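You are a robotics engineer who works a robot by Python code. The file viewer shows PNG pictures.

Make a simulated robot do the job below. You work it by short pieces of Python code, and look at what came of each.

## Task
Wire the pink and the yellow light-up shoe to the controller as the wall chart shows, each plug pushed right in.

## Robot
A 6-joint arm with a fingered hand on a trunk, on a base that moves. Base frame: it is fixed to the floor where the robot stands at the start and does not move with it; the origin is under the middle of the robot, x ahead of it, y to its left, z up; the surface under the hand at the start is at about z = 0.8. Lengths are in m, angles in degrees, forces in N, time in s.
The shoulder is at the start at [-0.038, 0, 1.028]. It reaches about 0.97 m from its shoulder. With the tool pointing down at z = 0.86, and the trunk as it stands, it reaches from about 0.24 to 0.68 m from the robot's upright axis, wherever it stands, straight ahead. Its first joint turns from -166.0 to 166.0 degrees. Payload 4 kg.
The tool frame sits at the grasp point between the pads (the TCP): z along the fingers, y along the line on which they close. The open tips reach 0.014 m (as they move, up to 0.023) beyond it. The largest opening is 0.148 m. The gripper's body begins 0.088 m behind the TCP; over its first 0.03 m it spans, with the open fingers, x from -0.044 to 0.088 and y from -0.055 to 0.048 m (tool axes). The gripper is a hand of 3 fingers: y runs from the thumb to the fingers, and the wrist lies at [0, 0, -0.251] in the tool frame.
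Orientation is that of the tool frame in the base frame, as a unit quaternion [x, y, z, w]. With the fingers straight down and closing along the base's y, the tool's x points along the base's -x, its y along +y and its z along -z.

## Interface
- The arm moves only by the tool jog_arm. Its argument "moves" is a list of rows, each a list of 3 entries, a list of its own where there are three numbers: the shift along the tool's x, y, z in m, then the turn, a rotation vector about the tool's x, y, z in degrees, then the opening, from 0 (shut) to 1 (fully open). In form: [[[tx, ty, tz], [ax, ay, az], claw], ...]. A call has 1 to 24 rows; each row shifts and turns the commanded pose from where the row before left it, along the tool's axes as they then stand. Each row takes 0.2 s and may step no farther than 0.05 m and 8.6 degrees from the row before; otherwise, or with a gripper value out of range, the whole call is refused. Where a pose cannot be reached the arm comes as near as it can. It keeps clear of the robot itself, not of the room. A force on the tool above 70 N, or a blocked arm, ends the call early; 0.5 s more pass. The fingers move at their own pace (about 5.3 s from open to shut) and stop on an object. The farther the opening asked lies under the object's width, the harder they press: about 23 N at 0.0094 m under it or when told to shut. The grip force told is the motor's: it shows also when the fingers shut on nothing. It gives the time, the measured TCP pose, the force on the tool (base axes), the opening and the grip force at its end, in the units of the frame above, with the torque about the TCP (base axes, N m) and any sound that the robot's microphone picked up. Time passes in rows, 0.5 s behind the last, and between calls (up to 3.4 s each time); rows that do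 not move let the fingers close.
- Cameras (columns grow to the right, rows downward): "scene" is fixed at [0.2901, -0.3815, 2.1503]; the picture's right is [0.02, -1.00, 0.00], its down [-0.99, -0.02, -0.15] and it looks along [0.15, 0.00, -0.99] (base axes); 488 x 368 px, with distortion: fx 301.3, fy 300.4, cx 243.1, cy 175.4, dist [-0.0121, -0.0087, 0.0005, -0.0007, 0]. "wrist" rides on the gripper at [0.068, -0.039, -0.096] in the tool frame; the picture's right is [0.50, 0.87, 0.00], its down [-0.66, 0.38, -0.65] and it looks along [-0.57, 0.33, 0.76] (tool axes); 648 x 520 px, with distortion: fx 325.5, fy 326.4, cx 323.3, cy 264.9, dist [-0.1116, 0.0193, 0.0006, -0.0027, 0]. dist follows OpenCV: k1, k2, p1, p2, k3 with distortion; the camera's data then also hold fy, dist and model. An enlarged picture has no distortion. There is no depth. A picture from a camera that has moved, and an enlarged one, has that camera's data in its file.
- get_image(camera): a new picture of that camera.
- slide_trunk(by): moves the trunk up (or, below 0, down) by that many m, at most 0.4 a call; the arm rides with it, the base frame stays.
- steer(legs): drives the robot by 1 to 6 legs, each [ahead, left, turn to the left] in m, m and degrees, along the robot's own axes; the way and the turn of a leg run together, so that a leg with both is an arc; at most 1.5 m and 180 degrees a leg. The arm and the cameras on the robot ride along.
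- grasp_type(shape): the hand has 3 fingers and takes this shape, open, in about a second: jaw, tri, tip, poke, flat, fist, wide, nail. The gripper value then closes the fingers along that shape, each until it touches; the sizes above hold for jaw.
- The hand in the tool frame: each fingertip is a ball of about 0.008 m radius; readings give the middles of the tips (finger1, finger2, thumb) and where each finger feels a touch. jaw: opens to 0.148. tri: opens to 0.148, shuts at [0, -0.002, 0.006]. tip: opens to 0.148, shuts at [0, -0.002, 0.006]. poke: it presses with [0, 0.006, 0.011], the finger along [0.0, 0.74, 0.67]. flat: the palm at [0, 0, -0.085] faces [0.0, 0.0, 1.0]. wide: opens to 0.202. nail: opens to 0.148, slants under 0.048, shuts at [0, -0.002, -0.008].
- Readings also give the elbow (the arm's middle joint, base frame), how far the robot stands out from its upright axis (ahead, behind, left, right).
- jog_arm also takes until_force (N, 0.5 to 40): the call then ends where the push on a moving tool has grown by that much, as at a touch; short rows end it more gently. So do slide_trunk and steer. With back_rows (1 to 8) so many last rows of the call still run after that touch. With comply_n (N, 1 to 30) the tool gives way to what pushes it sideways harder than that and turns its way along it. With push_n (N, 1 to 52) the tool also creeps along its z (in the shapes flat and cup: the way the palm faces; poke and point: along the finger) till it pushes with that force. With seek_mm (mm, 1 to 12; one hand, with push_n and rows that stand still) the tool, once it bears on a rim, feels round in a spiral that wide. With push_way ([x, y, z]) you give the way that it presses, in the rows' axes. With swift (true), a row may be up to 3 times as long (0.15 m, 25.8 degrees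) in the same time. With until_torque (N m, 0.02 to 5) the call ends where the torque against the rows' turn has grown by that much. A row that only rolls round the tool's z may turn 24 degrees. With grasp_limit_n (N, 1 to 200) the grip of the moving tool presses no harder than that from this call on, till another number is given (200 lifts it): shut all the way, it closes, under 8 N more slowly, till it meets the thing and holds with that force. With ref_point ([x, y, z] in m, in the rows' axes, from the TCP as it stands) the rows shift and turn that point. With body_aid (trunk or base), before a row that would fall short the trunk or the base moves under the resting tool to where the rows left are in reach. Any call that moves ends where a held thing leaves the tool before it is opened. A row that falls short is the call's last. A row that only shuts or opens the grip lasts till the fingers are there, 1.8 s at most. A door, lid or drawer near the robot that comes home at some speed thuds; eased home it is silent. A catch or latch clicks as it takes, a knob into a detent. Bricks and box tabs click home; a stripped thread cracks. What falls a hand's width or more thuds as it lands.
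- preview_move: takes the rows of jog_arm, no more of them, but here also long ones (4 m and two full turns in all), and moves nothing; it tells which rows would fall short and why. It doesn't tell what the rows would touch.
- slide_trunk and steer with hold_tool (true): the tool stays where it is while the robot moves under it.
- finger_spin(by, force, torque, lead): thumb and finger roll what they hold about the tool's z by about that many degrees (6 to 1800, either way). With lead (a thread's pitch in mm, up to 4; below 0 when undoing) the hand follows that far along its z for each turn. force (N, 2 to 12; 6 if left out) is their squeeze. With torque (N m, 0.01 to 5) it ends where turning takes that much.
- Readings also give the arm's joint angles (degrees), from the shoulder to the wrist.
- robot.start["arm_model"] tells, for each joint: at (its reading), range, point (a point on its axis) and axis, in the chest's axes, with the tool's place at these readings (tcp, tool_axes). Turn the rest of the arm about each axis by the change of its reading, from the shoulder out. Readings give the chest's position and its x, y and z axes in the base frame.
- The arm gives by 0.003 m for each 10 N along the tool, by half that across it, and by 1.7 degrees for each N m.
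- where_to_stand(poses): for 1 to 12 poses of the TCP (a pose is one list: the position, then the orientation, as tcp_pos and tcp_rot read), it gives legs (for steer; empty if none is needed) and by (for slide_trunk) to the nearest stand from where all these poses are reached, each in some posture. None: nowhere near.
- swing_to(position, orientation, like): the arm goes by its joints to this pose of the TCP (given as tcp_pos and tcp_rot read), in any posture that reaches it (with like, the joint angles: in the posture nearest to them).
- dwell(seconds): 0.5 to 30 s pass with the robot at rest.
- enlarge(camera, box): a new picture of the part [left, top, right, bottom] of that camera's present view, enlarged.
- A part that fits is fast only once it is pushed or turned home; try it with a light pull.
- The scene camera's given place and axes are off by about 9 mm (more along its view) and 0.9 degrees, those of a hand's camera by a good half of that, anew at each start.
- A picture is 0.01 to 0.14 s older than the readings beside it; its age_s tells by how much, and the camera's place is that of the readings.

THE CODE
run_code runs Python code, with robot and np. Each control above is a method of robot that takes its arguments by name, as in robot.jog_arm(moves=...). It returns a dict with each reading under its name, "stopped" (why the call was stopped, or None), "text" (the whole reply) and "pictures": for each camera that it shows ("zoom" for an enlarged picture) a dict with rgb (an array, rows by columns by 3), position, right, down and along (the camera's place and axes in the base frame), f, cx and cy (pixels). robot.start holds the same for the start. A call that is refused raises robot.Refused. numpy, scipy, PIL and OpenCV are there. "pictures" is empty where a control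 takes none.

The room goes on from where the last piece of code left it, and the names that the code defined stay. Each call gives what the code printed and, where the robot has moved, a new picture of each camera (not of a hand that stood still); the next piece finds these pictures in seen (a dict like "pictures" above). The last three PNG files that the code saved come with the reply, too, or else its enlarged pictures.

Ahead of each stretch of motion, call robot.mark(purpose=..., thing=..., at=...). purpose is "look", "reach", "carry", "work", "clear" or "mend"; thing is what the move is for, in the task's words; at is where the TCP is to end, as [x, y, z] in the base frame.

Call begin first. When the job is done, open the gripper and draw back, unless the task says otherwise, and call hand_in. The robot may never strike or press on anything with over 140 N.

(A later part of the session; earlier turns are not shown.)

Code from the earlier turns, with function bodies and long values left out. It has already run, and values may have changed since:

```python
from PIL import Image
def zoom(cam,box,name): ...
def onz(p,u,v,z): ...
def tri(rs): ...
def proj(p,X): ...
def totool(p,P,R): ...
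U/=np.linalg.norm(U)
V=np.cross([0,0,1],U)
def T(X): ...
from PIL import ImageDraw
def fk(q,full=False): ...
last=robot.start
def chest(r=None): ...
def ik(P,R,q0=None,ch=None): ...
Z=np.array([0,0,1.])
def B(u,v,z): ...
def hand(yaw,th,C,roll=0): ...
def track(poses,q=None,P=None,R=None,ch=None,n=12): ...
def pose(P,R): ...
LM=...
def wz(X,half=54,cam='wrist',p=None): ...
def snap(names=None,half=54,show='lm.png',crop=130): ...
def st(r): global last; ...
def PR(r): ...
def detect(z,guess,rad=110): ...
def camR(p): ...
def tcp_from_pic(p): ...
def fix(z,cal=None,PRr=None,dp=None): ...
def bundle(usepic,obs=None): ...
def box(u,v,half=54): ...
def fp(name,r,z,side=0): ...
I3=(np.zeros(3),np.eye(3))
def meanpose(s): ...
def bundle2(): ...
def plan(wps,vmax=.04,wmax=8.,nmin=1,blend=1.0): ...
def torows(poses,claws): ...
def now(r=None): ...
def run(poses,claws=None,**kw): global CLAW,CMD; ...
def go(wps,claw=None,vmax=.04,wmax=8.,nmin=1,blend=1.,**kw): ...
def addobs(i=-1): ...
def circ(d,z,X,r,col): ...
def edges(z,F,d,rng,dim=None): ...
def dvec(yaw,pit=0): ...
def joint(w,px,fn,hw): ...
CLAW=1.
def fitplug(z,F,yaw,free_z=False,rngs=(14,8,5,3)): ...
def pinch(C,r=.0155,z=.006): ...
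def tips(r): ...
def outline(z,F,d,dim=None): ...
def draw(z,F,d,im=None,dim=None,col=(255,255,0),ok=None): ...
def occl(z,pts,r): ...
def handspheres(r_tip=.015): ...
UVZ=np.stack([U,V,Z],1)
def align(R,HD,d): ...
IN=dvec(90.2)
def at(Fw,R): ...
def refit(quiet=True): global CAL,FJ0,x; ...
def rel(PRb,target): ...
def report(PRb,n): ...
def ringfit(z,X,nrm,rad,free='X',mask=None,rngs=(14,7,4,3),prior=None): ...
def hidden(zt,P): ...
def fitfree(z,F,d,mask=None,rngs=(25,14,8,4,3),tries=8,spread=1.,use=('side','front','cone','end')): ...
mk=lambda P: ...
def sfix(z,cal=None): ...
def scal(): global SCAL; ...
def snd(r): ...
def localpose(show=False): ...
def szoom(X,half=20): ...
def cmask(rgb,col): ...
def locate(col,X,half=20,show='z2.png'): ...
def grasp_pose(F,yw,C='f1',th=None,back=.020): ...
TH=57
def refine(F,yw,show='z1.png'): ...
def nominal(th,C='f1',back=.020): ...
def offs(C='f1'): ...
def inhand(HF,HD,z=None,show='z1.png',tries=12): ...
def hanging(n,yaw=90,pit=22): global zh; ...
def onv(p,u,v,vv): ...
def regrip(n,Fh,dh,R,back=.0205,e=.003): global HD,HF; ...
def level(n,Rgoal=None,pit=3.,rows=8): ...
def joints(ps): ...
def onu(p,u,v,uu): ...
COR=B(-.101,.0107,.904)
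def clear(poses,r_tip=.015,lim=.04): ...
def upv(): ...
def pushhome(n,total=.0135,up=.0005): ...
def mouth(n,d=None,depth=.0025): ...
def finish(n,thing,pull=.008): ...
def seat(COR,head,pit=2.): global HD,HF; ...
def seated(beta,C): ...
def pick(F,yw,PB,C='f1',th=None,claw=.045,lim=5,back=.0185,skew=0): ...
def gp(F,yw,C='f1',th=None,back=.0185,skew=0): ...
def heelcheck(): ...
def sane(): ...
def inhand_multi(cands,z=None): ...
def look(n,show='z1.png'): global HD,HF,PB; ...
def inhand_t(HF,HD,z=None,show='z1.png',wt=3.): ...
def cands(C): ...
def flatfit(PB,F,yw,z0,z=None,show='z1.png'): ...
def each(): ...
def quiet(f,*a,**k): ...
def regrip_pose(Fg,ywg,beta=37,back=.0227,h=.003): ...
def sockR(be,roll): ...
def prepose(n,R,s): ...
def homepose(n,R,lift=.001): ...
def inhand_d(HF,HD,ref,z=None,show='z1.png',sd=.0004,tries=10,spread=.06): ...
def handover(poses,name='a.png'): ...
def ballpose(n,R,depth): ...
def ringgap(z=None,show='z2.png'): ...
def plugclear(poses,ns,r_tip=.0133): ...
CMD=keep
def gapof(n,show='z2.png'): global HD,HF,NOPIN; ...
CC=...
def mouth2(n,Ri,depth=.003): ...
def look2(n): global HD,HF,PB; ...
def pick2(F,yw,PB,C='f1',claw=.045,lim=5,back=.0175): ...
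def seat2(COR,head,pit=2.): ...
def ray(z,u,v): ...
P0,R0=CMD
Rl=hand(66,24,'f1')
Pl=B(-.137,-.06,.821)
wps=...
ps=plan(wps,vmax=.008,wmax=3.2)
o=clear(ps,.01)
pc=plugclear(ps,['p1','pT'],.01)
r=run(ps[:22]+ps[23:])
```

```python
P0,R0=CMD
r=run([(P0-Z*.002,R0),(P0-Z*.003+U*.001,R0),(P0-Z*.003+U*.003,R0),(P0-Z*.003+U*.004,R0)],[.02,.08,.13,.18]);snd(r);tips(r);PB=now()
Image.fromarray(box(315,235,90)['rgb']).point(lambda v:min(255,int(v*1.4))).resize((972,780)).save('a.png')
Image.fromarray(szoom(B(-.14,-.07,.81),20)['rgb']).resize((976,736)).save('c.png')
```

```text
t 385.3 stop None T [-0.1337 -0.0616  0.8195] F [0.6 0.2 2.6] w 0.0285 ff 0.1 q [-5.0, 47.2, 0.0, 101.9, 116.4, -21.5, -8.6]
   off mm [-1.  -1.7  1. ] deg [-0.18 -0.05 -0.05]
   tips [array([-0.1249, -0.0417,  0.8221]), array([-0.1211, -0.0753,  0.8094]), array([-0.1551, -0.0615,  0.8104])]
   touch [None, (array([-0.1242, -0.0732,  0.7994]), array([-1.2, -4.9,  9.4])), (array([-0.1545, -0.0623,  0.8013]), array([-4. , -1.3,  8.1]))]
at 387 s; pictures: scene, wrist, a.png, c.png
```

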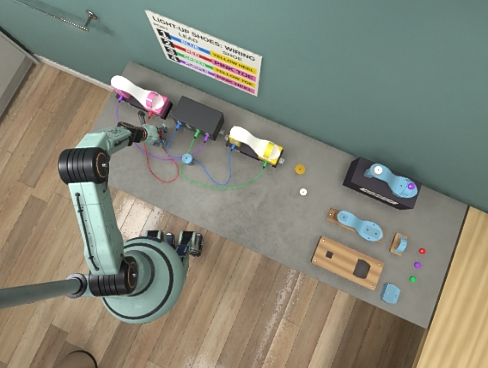

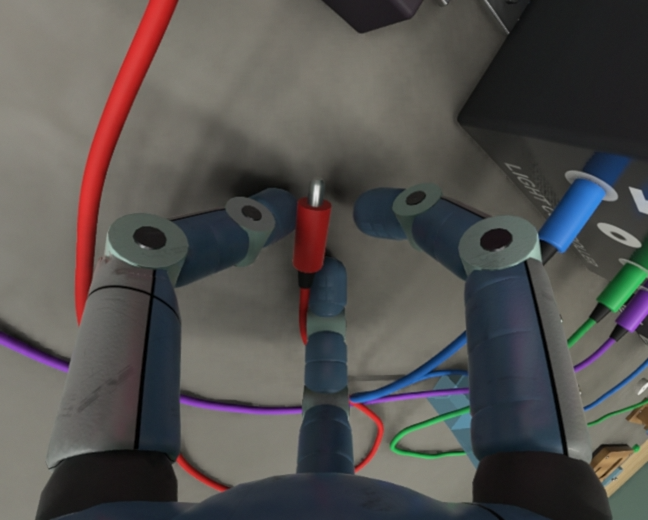

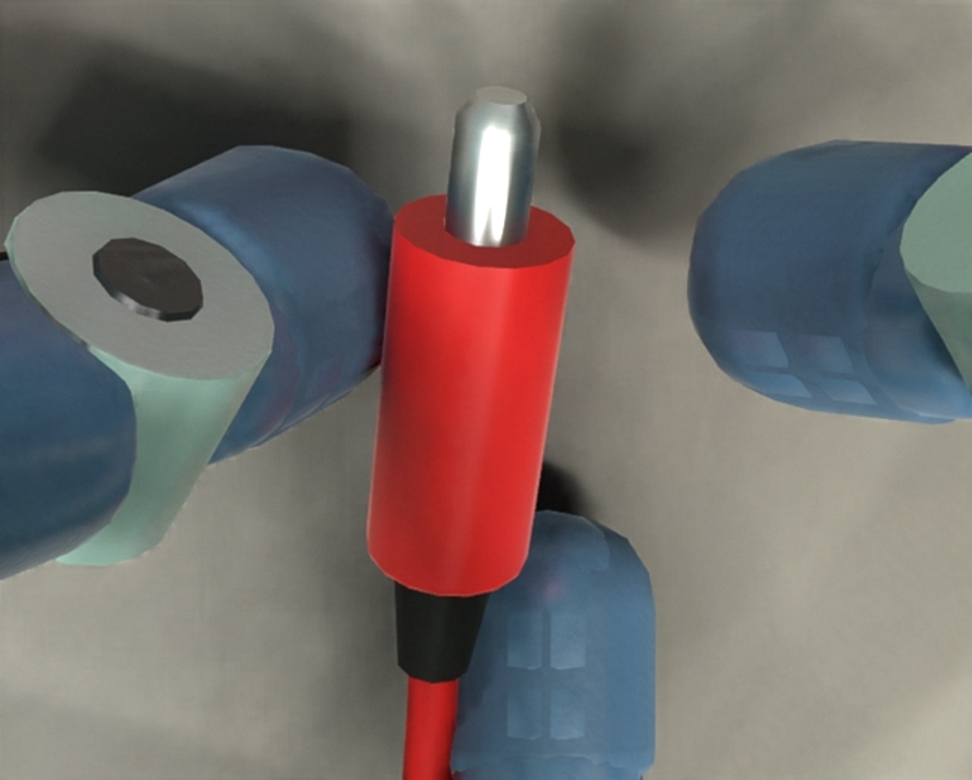

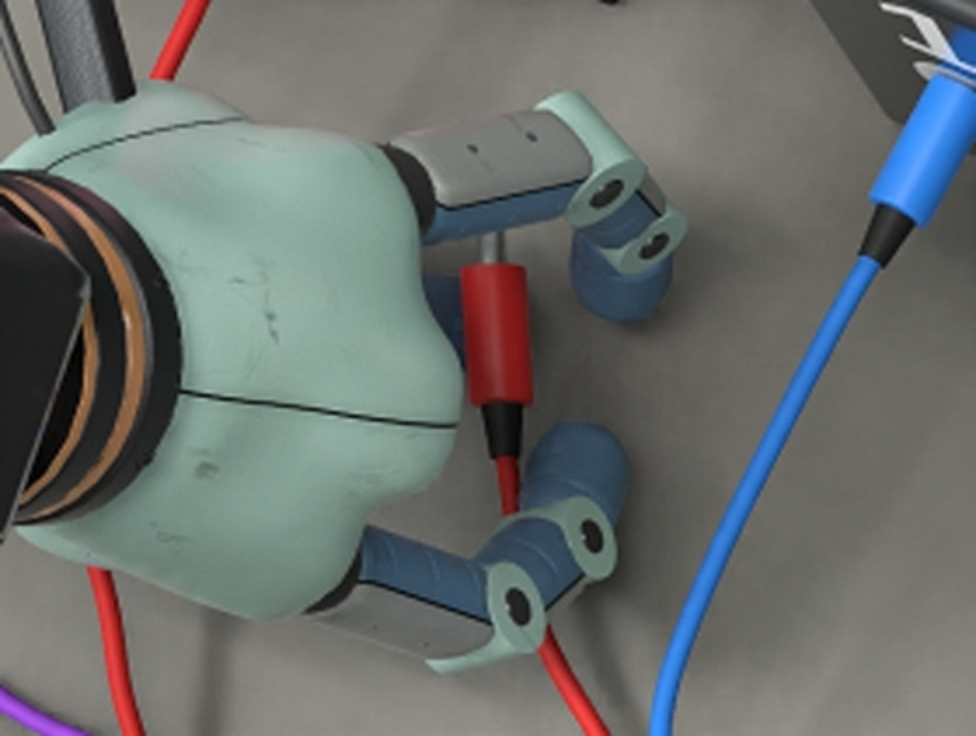

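```python
z=box(315,235,90);zt=fix(z,PRr=I3)
def rayv(z,u,v):return z['along']+z['right']*(u-z['cx'])/z['f']+z['down']*(v-z['cy'])/z['f']
f0=zt['position']+rayv(zt,484/1.5,231/1.5)*(.012*zt['f']/121);b0=zt['position']+rayv(zt,448/1.5,553/1.5)*(.012*zt['f']/107);d0=(f0-b0)/np.linalg.norm(f0-b0);print(np.linalg.norm(f0-b0))
hf,hd=inhand(f0,d0,z);print('front',T(PB[0]+PB[1]@hf),'rear',T(PB[0]+PB[1]@(hf-hd*.026)),'dir',(PB[1]@hd)@UVZ)
```

```text
0.026157654814296615
in hand: score 37.0 of 103 med 0.72 shift mm [ 0.5 -0.1  1.7] turn 11.0 F [ 0.0136 -0.0124 -0.001 ] d [ 0.9132 -0.3985 -0.0853]
front [-0.1482 -0.0504  0.8223] rear [-0.1345 -0.0709  0.8141] dir [-0.5264  0.7895  0.3156]
at 387 s; pictures: z1.png
```

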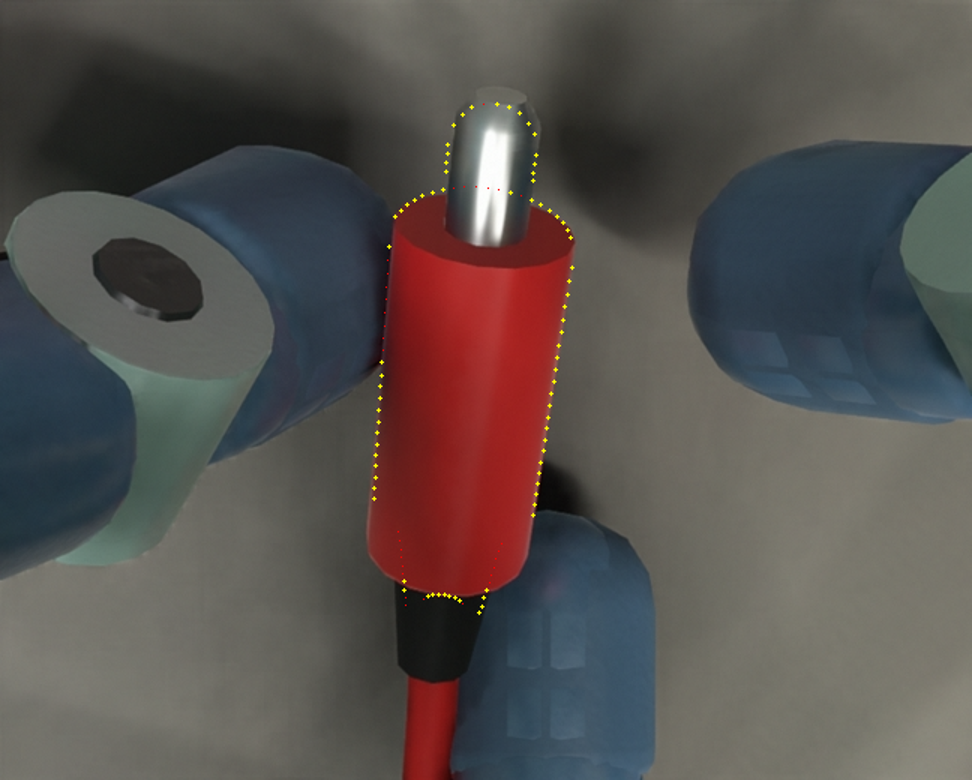

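```python
def ppose(M,yw,th,r=.021):
    R=hand(yw,th,'f1');return rel(PB,(M-R@pinch('f1',r),R))
wps=[ppose(B(-.1385,-.068,.8135),78,38),ppose(B(-.139,-.0665,.8145),100,50),ppose(B(-.139,-.066,.818),116,57)]
ps=plan(wps,vmax=.004,wmax=6);o=clear(ps,.021);pc=plugclear(ps,['p1','pT'],.021);print(pc)
if joints(ps) and min(pc)>5:
    r=run(ps,[.18]*(len(ps)-2)+[.155]*2);snd(r);tips(r);PB=now()
    Image.fromarray(box(315,235,90)['rgb']).point(lambda v:min(255,int(v*1.4))).resize((972,780)).save('a.png')
    Image.fromarray(szoom(B(-.1,-.1,.84),45)['rgb']).resize((976,736)).save('c.png')
```

```text
clear {'ctrl': (0.0371, 0, 3), 'pbase': (0.0383, 0, 3), 'ptoe': (0.0399, 0, 119), 'table': (0.0008, 0, 9), 'pstrap': (0.029, 0, 119)} 14
[np.float64(20.8), np.float64(12.4)]
joints min [ -7.  47. 102.  -8. -60.  -5.] max [  5.  53. 124. 112. -21.  61.] end [  5.  53. 124.  -8. -60.  60.] step 16.0 err 0.0
t 389.8 stop None T [-0.1377 -0.0656  0.8296] F [ 0.5 -0.4  0. ] w 0.0225 ff 0.1 q [5.3, 52.8, 0.0, 124.3, -8.3, -59.8, 60.2]
   off mm [-0.1 -1.3  0.7] deg [-0.28 -0.09 -0.05]
   tips [array([-0.1451, -0.0519,  0.8426]), array([-0.124 , -0.0582,  0.8186]), array([-0.1535, -0.0727,  0.8178])]
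at 390 s; pictures: scene, wrist, a.png, c.png
```

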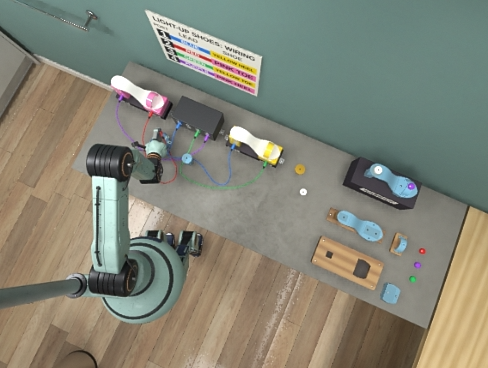

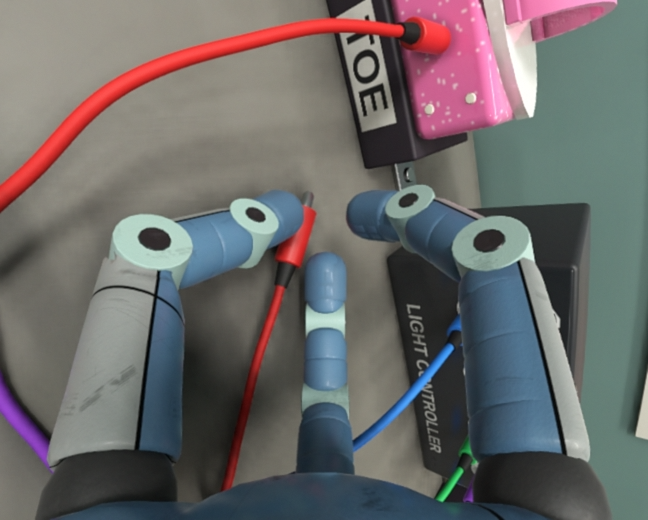

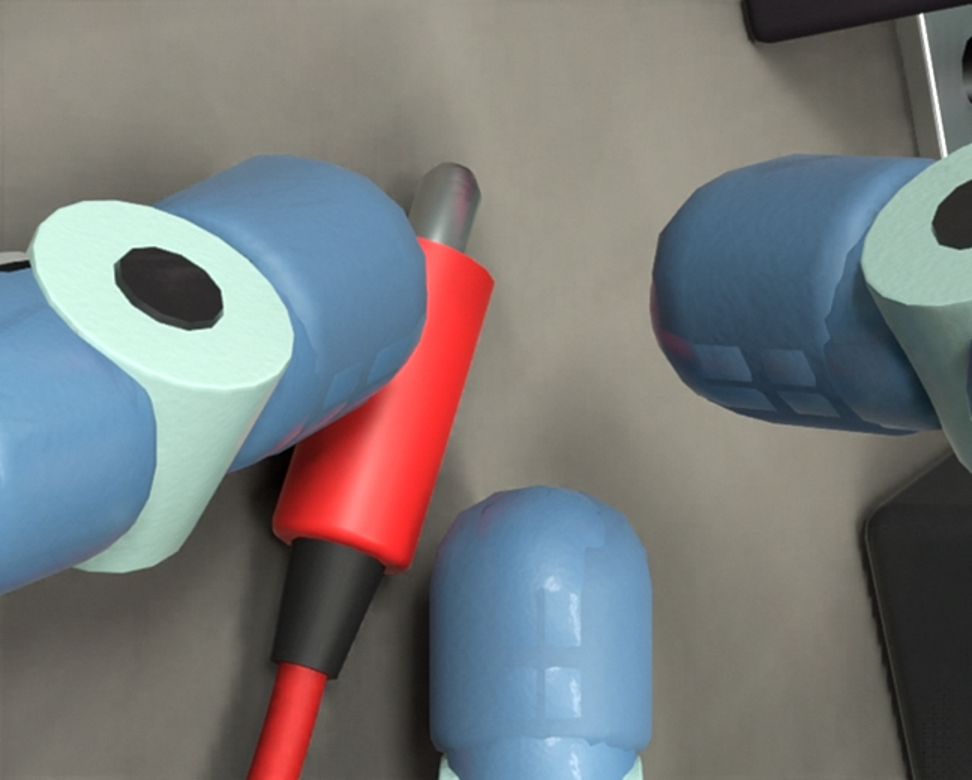

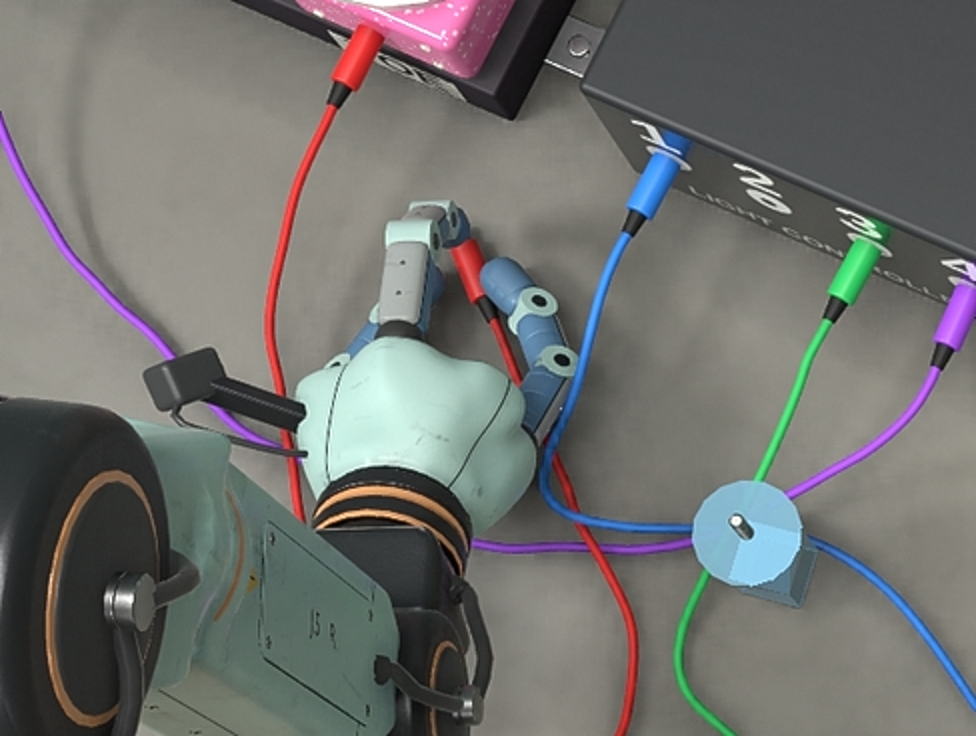

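```python
zw=fix(box(315,235,90),PRr=PB);a_=onz(zw,435/1.5,262/1.5,.806);b_=onz(zw,298/1.5,672/1.5,.806);d_=a_-b_;ywn=np.degrees(np.arctan2(d_@V,d_@U));print(T(a_),ywn,np.linalg.norm(d_))
Fn,ywn,PB=refine(a_,ywn)
for sk in(0,-5,-10):
  for th in(57,54):
    p_=gp(Fn,ywn,'f1',th,.0175,sk);o=quiet(clear,[p_],.018);print(sk,th,{k:o[k] for k in('heel','screw')},plugclear([p_],['p1','pT'],.018))
Image.fromarray(szoom(B(-.07,-.12,.805),16)['rgb']).resize((976,736)).save('c.png')
```

```text
[-0.1495 -0.0484  0.806 ] 135.22503611187372 0.0373032739151034
refined [ -0.1494  -0.0491   0.8055 137.0326] score 39.8 of 46
0 57 {'heel': (0.014, 0, 89), 'screw': (0.0227, 0, 106)} [np.float64(12.1), np.float64(50.4)]
0 54 {'heel': (0.0182, 0, 89), 'screw': (0.0258, 0, 106)} [np.float64(8.9), np.float64(48.8)]
-5 57 {'heel': (0.0237, 0, 88), 'screw': (0.037, 0, 106)} [np.float64(15.6), np.float64(51.0)]
-5 54 {'heel': (0.0282, 0, 89), 'screw': (0.0384, 0, 106)} [np.float64(12.6), np.float64(49.5)]
-10 57 {'heel': (0.0341, 0, 88), 'screw': (0.0502, 0, 87)} [np.float64(19.8), np.float64(51.5)]
-10 54 {'heel': (0.0379, 0, 88), 'screw': (0.0518, 0, 88)} [np.float64(17.0), np.float64(50.2)]
at 390 s; pictures: z1.png, c.png
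```

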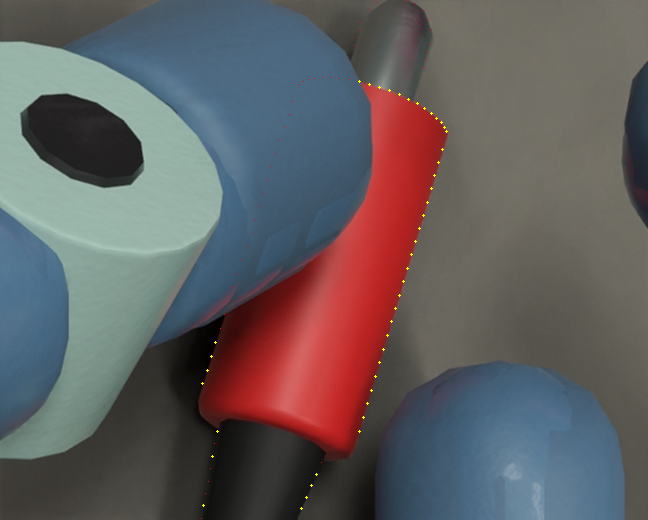

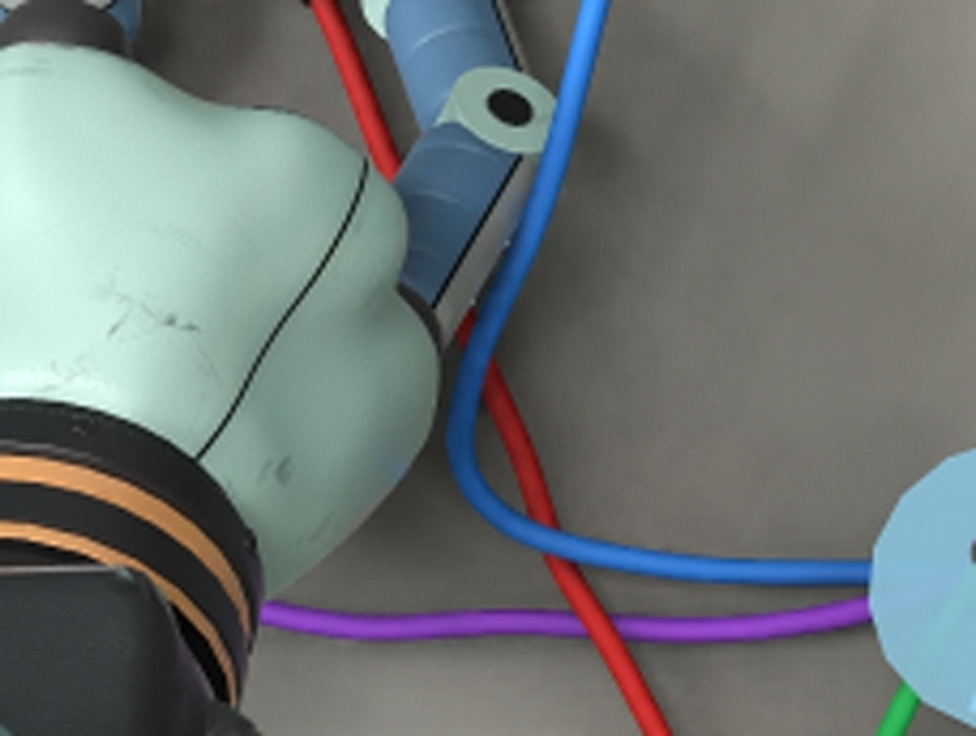

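```python
Pg,Rg=rel(PB,gp(Fn,ywn,'f1',57,.0195,-4));h0=CMD[0][2]-Pg[2];print(h0)
robot.mark(purpose='mend',thing='pick the red plug up again',at=list(map(float,Pg)))
ps=plan([(Pg+Z*.009,Rg)],vmax=.004,wmax=6);o=clear(ps,.0195)
if joints(ps) and o['heel'][0]>.015:
    r=run(ps,.155);Fn,ywn,PB=refine(Fn,ywn);tips(r);print(((gp(Fn,ywn,'f1',57,.0195,-4)[0]-PB[0])@UVZ*1000).round(1))
    Image.fromarray(szoom(B(-.07,-.1,.84),35)['rgb']).resize((976,736)).save('c.png')
```

```text
0.012271143617192282
clear {'table': (0.0051, 4, 21), 'heel': (0.0237, 4, 89), 'screw': (0.0346, 4, 106)} 5
joints min [  6.  53. 120. -36. -60.  60.] max [ 15.  54. 124. -11. -57.  62.] end [ 15.  54. 120. -36. -57.  62.] step 8.0 err 0.0
t 391.3 stop None T [-0.1354 -0.0647  0.8262] F [ 0.1 -1.4 -0.1] w 0.0228 ff 0.1 q [14.3, 53.7, 0.0, 120.2, -34.7, -57.3, 61.2]
   off mm [-0.6 -2.3  0.3] deg [-0.11 -0.52 -0.21]
refined [ -0.1495  -0.049    0.8051 136.9853] score 49.6 of 63
   tips [array([-0.1458, -0.0531,  0.8393]), array([-0.1217, -0.0533,  0.8145]), array([-0.1468, -0.076 ,  0.8146])]
[ 0.3  1.  -8.6]
at 391 s; pictures: scene, wrist, z1.png, c.png
```

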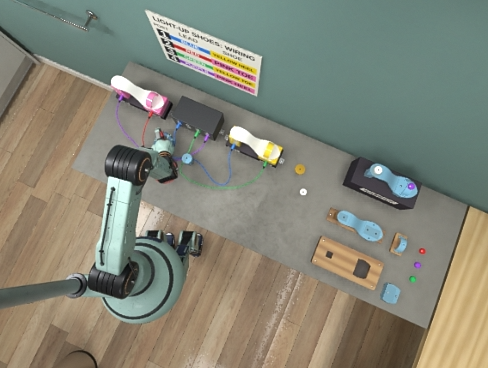

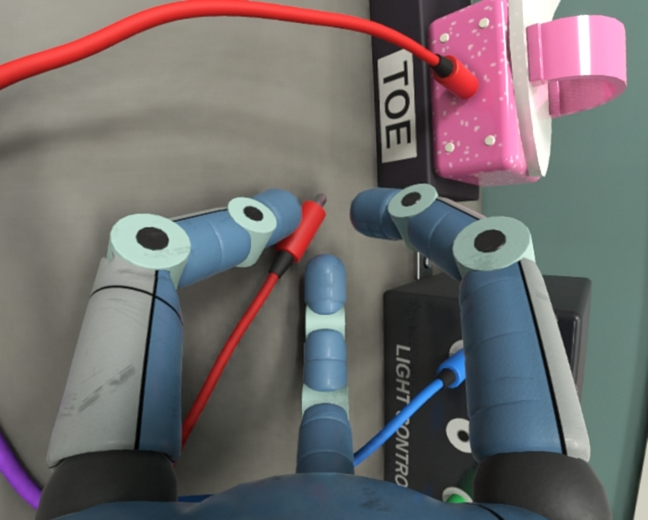

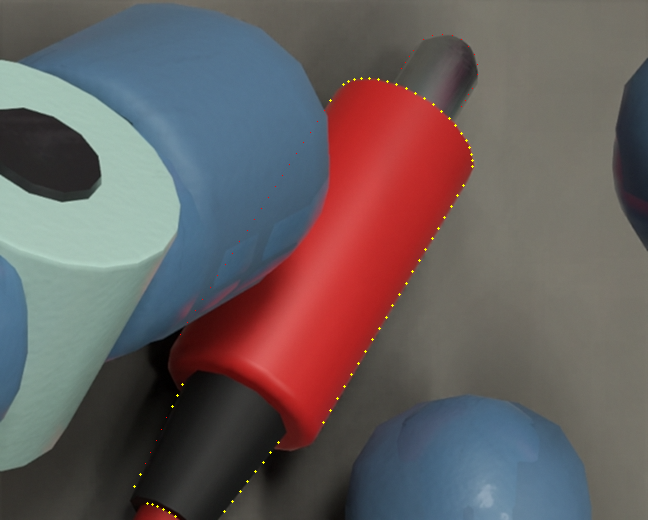

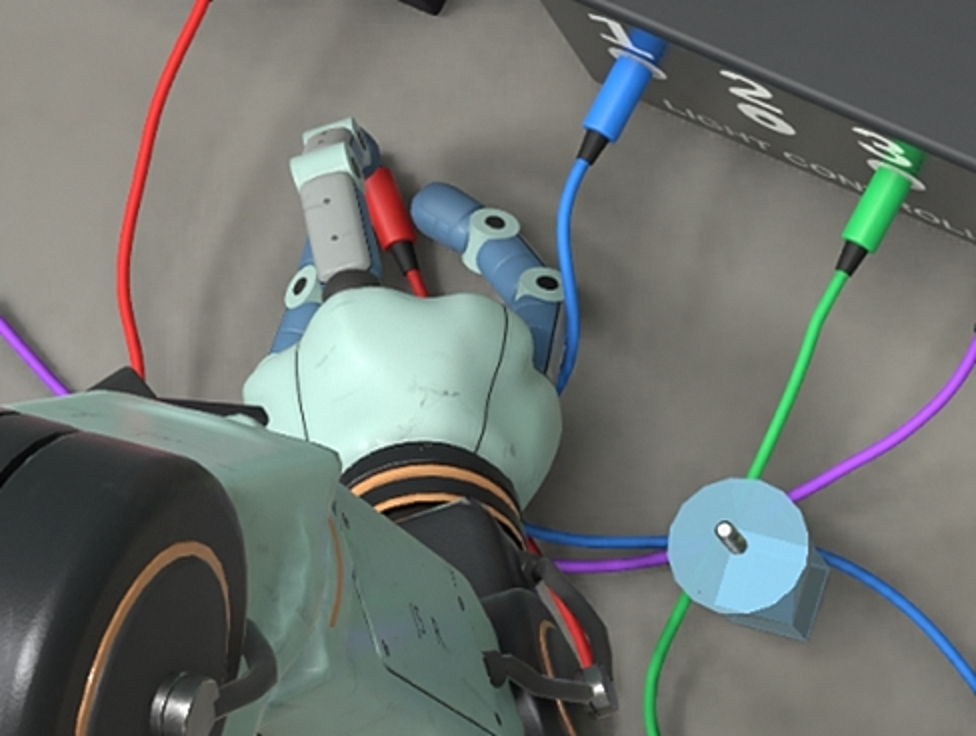

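```python
HF,HD=pick(Fn,ywn,PB,back=.0195,skew=-4)
z=box(320,228,64);HF,HD=inhand(HF,HD,z);offs(CC);ok_=sane();print(last['touch'])
if ok_ and last['finger_force']>2:
    P0,R0=CMD
    r=go([(P0+Z*.010-U*.004,R0)],vmax=.005);tips(r);print(r['fingertips'])
    z=box(320,228,64);HF,HD=inhand(HF,HD,z);offs(CC);sane()
```

```text
t 393.1 stop stopped in row 6: the force on the tool changed by as much as was asked; the commanded pose now lies on the row's line, as far along as the tool got T [-0.1341 -0.0631  0.8187] F [0.1 0.2 2.9] w 0.0188 ff 0.2 q [14.6, 55.1, 0.0, 119.1, -35.1, -57.7, 61.6]
   off mm [-0.3 -1.4  5.4] deg [-0.11 -0.49 -0.3 ]
t 395.5 stop None T [-0.1342 -0.0607  0.8159] F [ 0.  -0.9  3.9] w 0.0095 ff 4.8 q [14.6, 55.5, 0.0, 118.8, -35.3, -58.0, 61.7]
   off mm [ 0.1  1.1 -2.2] deg [-0.    0.21  0.03]
   tips [array([-0.1383, -0.0568,  0.8187]), array([-0.127 , -0.0504,  0.8082]), array([-0.1425, -0.0664,  0.8087])]
   touch [None, (array([-0.1306, -0.0555,  0.8061]), array([ 0.9, -6.5,  0.1])), (array([-0.1403, -0.0632,  0.8034]), array([-5.3,  1.3,  3.6]))]
[[0.0055, 0.0031, 0.0034], [-0.0098, 0.0088, 0.0065], [0.001, -0.0106, 0.0053]]
in hand: score 35.3 of 61 med 0.29 shift mm [-2.1  4.   2.7] turn 3.5 F [0.0017 0.0014 0.0247] d [0.5079 0.1818 0.842 ]
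   pinch above axis mm 4.5 behind front 19.3 | top finger above 14.7 behind 15.7 beta 32.2
   touch radii [4.7 8. ]
[None, [-0.0089, 0.0023, 0.0066], [-0.0043, -0.0093, 0.0089]]
t 396.7 stop None T [-0.1371 -0.0628  0.8259] F [ 0.6  0.5 -0.2] w 0.0083 ff 2.9 q [14.1, 54.0, 0.0, 119.6, -34.9, -57.3, 62.0]
   off mm [ 0.7 -1.1  0. ] deg [ 0.02 -0.08 -0.05]
   tips [array([-0.1399, -0.0575,  0.8291]), array([-0.1304, -0.0515,  0.8183]), array([-0.146 , -0.068 ,  0.8174])]
   touch [None, (array([-0.134 , -0.0557,  0.8158]), array([ 0.7, -6. ,  0.8])), (array([-0.1419, -0.0636,  0.8156]), array([-4.1,  4.6,  1.3]))]
[[0.0046, 0.0043, 0.0024], [-0.0098, 0.0088, 0.0065], [0.0002, -0.0117, 0.0058]]
in hand: score 39.9 of 66 med 0.31 shift mm [-0.7 -0.3  1.5] turn 1.5 F [0.001  0.0016 0.026 ] d [0.5109 0.2072 0.8343]
   pinch above axis mm 5.3 behind front 20.2 | top finger above 16.6 behind 17.3 beta 33.2
   touch radii [5.7 7.3]
at 397 s; pictures: scene, wrist, z1.png
```

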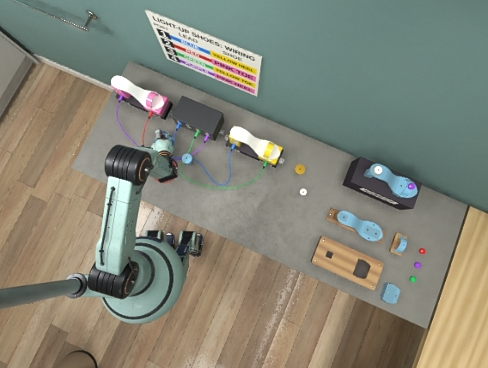

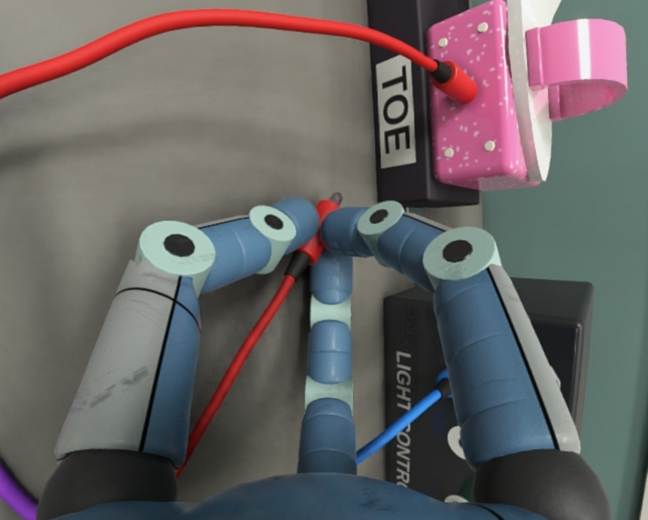

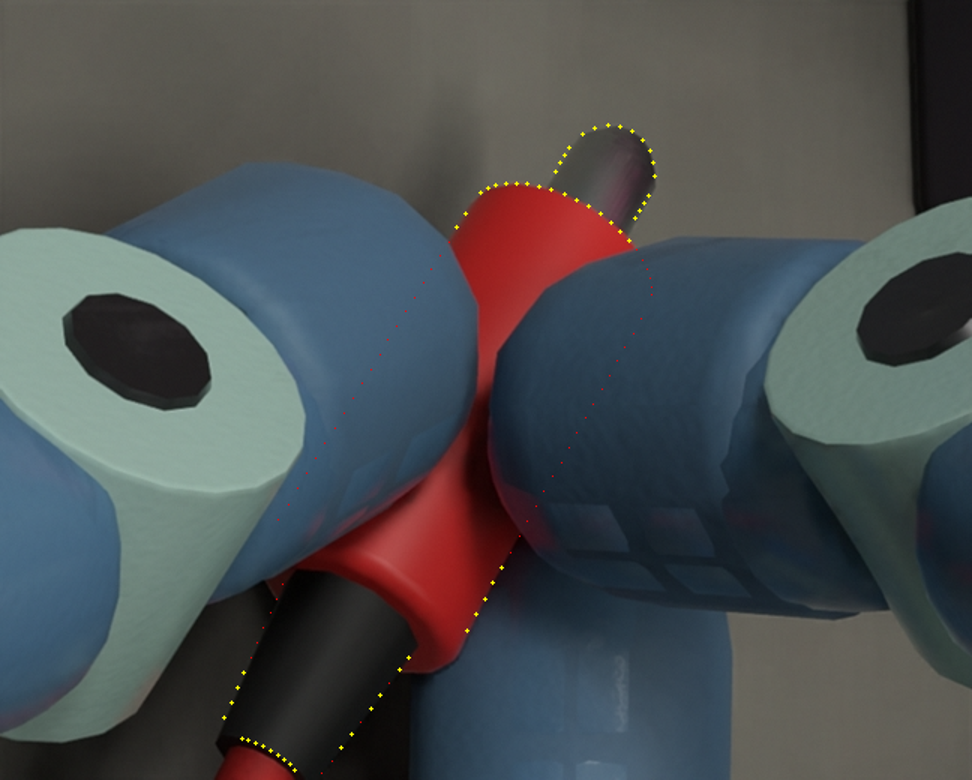

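```python
HDG=54
Rc=align(hand(HDG,TH,'f1'),HD,dvec(HDG,0))
wps=[(B(-.145,-.076,.838),hand(112,TH,'f1')),(B(-.145,-.078,.885),hand(92,TH,'f1')),(B(-.125,-.035,.94),hand(62,TH,'f1')),at(COR+dvec(HDG)*.016+Z*.03,Rc),at(COR+dvec(HDG)*.0205+Z*.019,Rc)]
ps=plan(wps,vmax=.012,wmax=5.5);o=clear(ps,.0133);pc=plugclear(ps,['p1','pT']);print(pc)
if joints(ps) and o['ctrl'][0]>.008 and o['pstrap'][0]>.015:
    robot.mark(purpose='carry',thing='free plug of the red lead',at=list(map(float,ps[-1][0])))
    r=run(ps);snd(r);tips(r);print(r['fingertips'])
    z=box(320,228,64);HF,HD=inhand(HF,HD,z);offs(CC);sane();PB=localpose();print(T(PB[0]+PB[1]@HF),(PB[1]@HD)@UVZ);heelcheck()
    Image.fromarray(szoom(B(-.02,-.12,.82),65)['rgb']).resize((976,736)).save('z2.png')
    def cornerview():
        z=fix(box(310,215,100),PRr=PB);im=Image.fromarray(z['rgb']);im=im.point(lambda v:min(255,int(v*1.8))).resize((1296,1040));dr=ImageDraw.Draw(im)
        for X in [COR+IN*s for s in np.arange(0,.06,.005)]+[COR+U*s for s in np.arange(0,.2,.01)]:
            p=proj(z,X)[0]*2+.5;dr.ellipse([p[0]-2,p[1]-2,p[0]+2,p[1]+2],fill=(255,255,0))
        for n in('p1','p3','p4'):
            for p in proj(z,outline(z,LM[n]-IN*.0006,IN)[0])*2+.5:dr.ellipse([p[0]-1,p[1]-1,p[0]+1,p[1]+1],fill=(255,255,255))
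        im.save('a.png')
    cornerview()
```

```text
clear {'ctrl': (0.0141, 21, 9), 'ptoe': (0.0342, 21, 22), 'table': (0.0079, 0, 12), 'pstrap': (0.0317, 21, 24), 'heel': (0.0299, 0, 89)} 22
[np.float64(10.1), np.float64(40.5)]
joints min [-14.  41.  94. -33. -60.  20.] max [ 14.  54. 128.  97. -50.  62.] end [-11.  47.  94.  97. -55.  20.] step 9.0 err 0.0
t 401.4 stop None T [-0.1049  0.0108  0.9357] F [-0.9  0.6  0.2] w 0.0083 ff 3.1 q [-10.9, 47.2, 0.0, 95.0, 95.8, -54.8, 21.3]
   off mm [-0.5 -0.7 -0.5] deg [0.08 0.19 0.57]
   tips [array([-0.1003,  0.0131,  0.9392]), array([-0.0932,  0.0043,  0.9283]), array([-0.1116,  0.0178,  0.9275])]
   touch [None, (array([-0.0976,  0.0067,  0.9262]), array([ 0.4, -5.4,  0.3])), (array([-0.1066,  0.0136,  0.9253]), array([-4.8,  4.7,  1.2]))]
[[0.0046, 0.0043, 0.0024], [-0.0098, 0.0088, 0.0065], [0.0002, -0.0117, 0.0058]]
in hand: score 40.3 of 67 med 0.34 shift mm [ 1.  -0.6 -1.7] turn 1.8 F [0.0025 0.0012 0.024 ] d [0.5351 0.2183 0.8161]
   pinch above axis mm 3.9 behind front 19.0 | top finger above 15.1 behind 15.8 beta 35.1
   touch radii [6.7 5.3]
no landmark
[-0.0912  0.0266  0.9246] [0.5774 0.8158 0.0313]
heel top [ 0.0346 -0.1234  0.877 ] 0.0224
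at 402 s; pictures: scene, wrist, z1.png, z2.png, a.png
```

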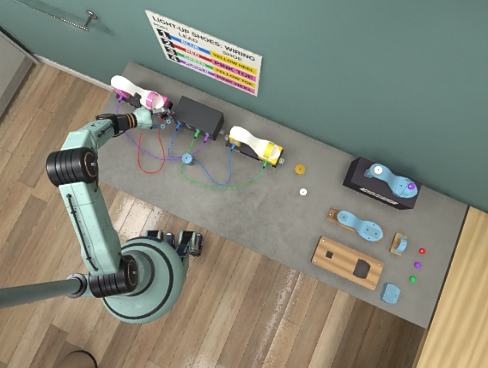

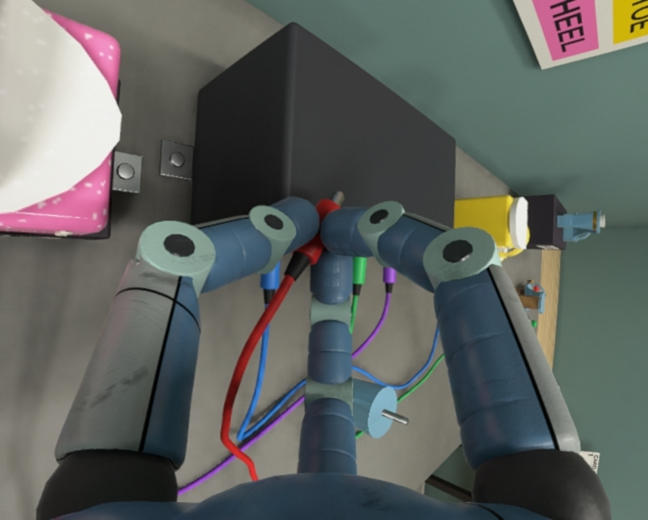

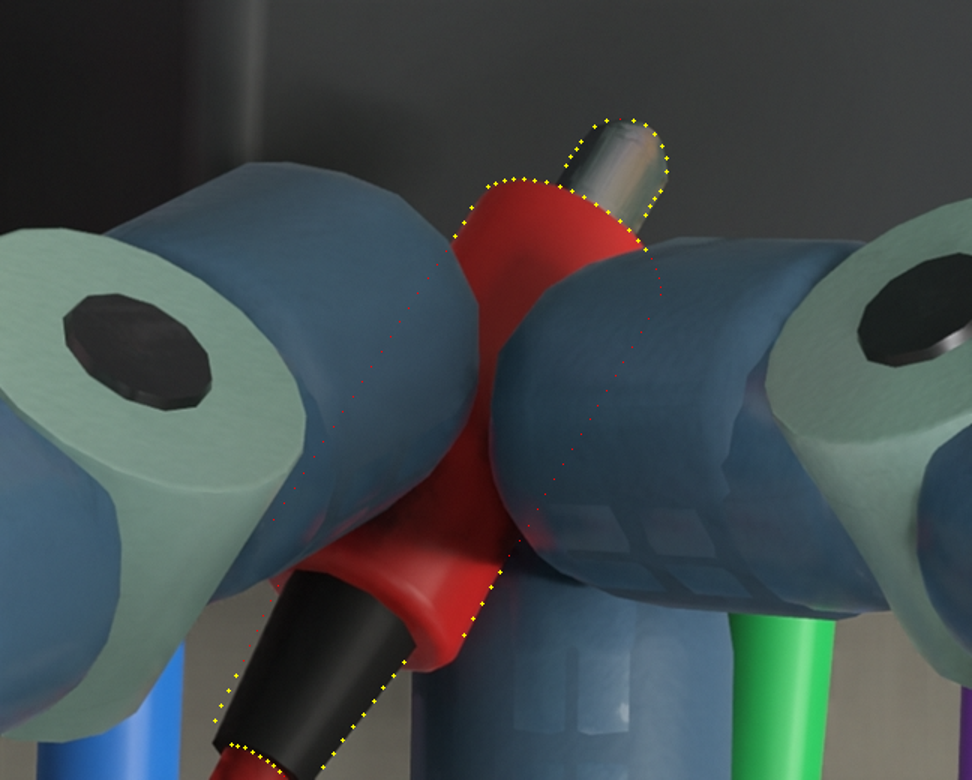

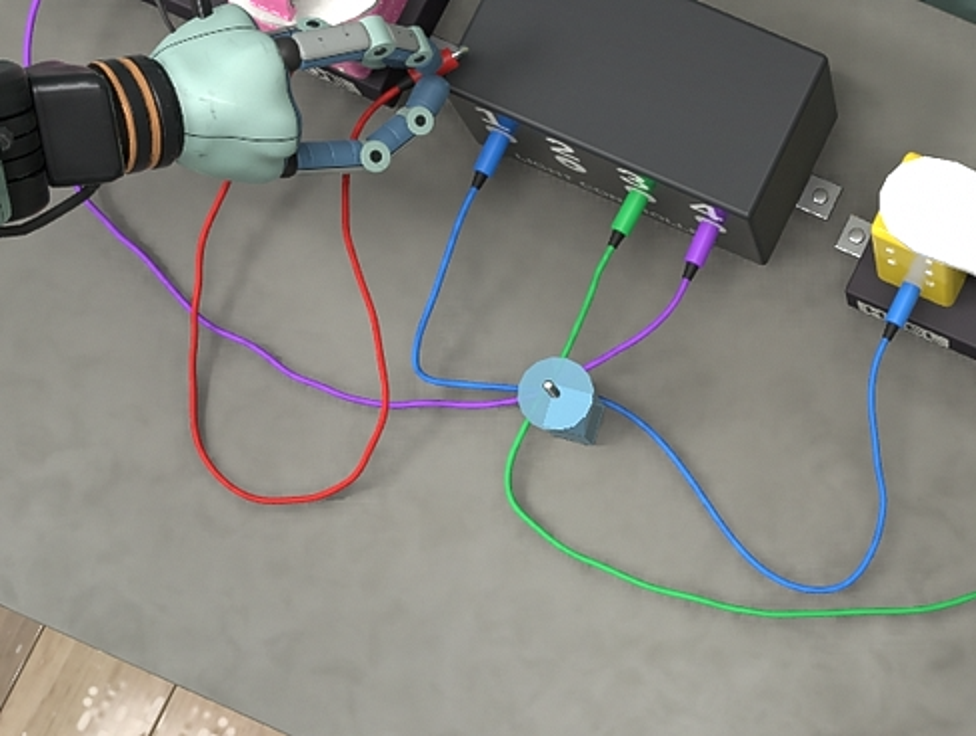

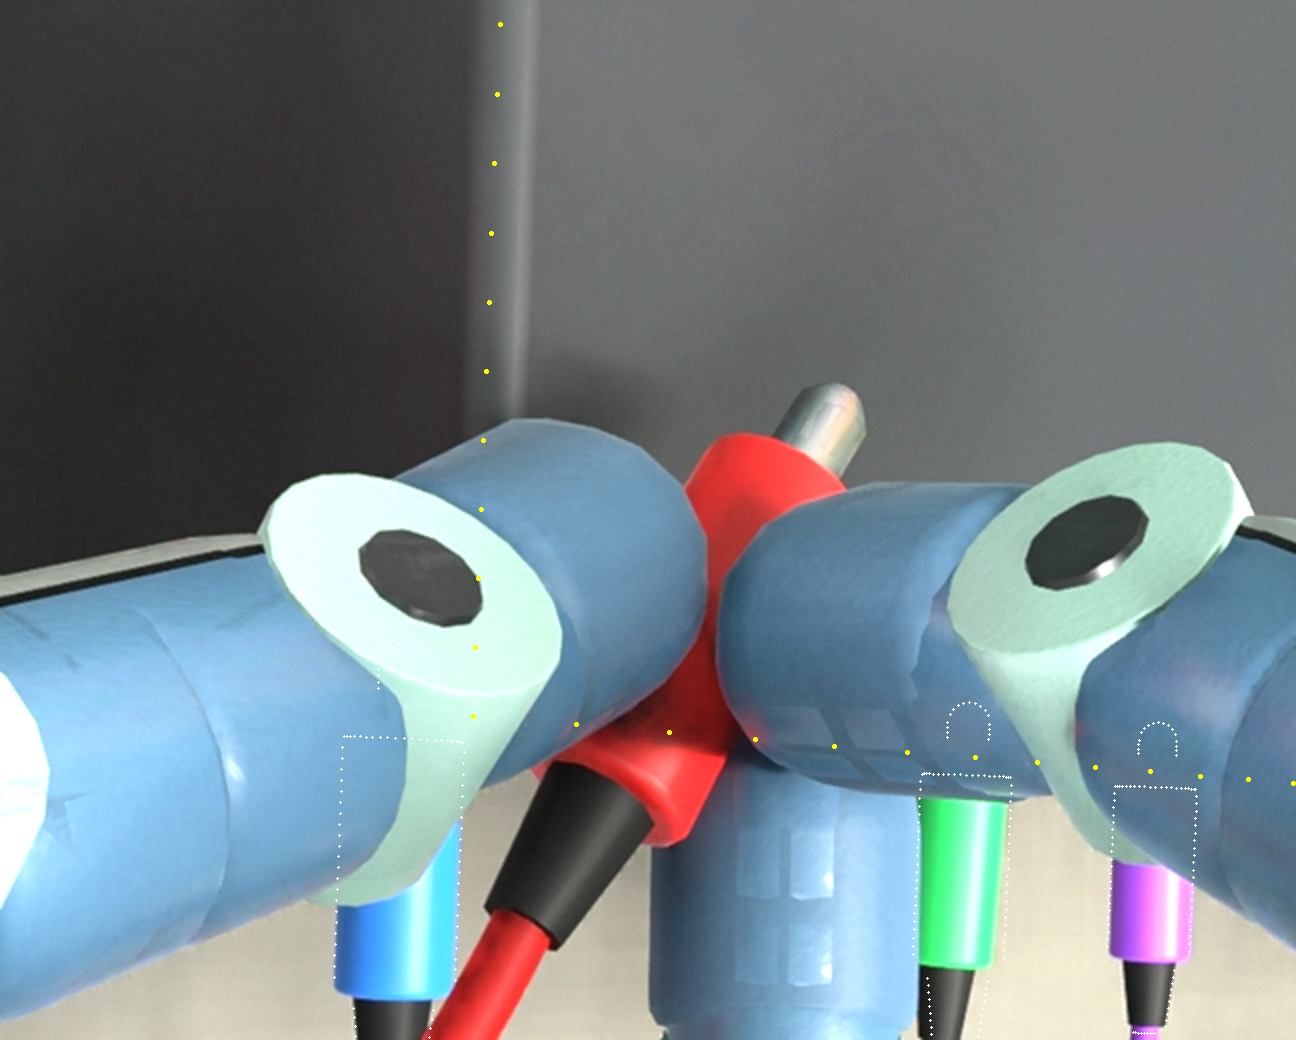

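```python
HF=(HF+np.array([0.001,0.0016,0.026]))/2
Rc=align(PB[1],HD,dvec(HDG,1));Pc,Rcc=rel(PB,at(COR+dvec(HDG,1)*.020+Z*.006+U*.0005,Rc))
robot.mark(purpose='work',thing='seat the plug deeper between the fingers',at=list(map(float,Pc-.008*Z)))
r=run([(Pc+h*Z,Rcc) for h in(.009,.005,.002,0,-.0015,-.003,-.0045,-.006)],until_force=4);tips(r)
if r['finger_force']>1.5:
    P0,R0=CMD;dn=list(map(float,R0.T@-Z))
    r=run([(P0-Z*h,R0) for h in(.0015,.003,.0035,.004,.0045,.0045)],[CLAW,CLAW,.066,.066,.066,.066],push_n=6,push_way=dn);tips(r);print(r['fingertips'])
PB=now();Fg,ywg=flatfit(PB,COR+dvec(HDG)*.02,HDG,.9103,box(322,226,64));HF,HD=PB[1].T@(Fg-PB[0]),PB[1].T@dvec(ywg);offs(CC);each()
```

```text
t 403.7 stop stopped in row 8: the force on the tool changed by as much as was asked; the commanded pose now lies on the row's line, as far along as the tool got T [-0.1036  0.011   0.9202] F [0.4 1.3 2.1] w 0.0082 ff 3.4 q [-10.7, 49.1, 0.0, 93.5, 96.7, -54.7, 21.4]
   off mm [-0.9 -0.6  3.5] deg [ 0.11 -0.02  0.32]
   tips [array([-0.098 ,  0.0159,  0.9242]), array([-0.0921,  0.0046,  0.9147]), array([-0.1102,  0.0183,  0.9125])]
   touch [None, (array([-0.0977,  0.0086,  0.9119]), array([ 1.1, -7.2,  1. ])), (array([-0.1055,  0.0157,  0.9115]), array([-2.9,  4.5,  1.5]))]
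t 405.4 stop None T [-0.1023  0.01    0.9181] F [-0.9 -0.9  4.2] w 0.0098 ff 0.0 q [-10.7, 49.5, 0.0, 93.5, 96.5, -54.7, 21.9]
   off mm [1.1 0.1 2.3] deg [ 0.1   0.05 -0.04]
   tips [array([-0.0966,  0.017 ,  0.9242]), array([-0.0892,  0.0035,  0.9124]), array([-0.1098,  0.0194,  0.9088])]
   touch [(array([-0.0934,  0.0193,  0.916 ]), array([-4.5, -1.6,  7.7])), (array([-0.0958,  0.0083,  0.9115]), array([ 3.1, -7.6,  0. ])), (array([-0.1038,  0.0153,  0.9091]), array([-3. ,  6.6,  0.5]))]
[[0.0084, 0.0051, 0.004], [-0.0099, 0.0112, 0.006], [-0.0002, -0.0132, 0.0069]]
42.5 [-0.0879  0.0278  0.9099 55.7172] 66
42.5 [-0.0879  0.0278  0.9099 55.7234] 66
42.5 [-0.0879  0.0278  0.9099 55.7199] 66
42.3 [-0.0879  0.0278  0.9099 55.7208] 66
42.3 [-0.0879  0.0278  0.9099 55.7181] 66
42.3 [-0.0879  0.0278  0.9099 55.7235] 66
   pinch above axis mm 0.7 behind front 20.0 | top finger above 14.2 behind 13.7 beta 33.8
   behind 13.7 radial 14.3 [-0.0966  0.017   0.9242]
   behind 20.8 radial 12.9 [-0.0892  0.0035  0.9124]
   behind 19.2 radial 13.4 [-0.1098  0.0194  0.9088]
at 406 s; pictures: scene, wrist, z1.png
```

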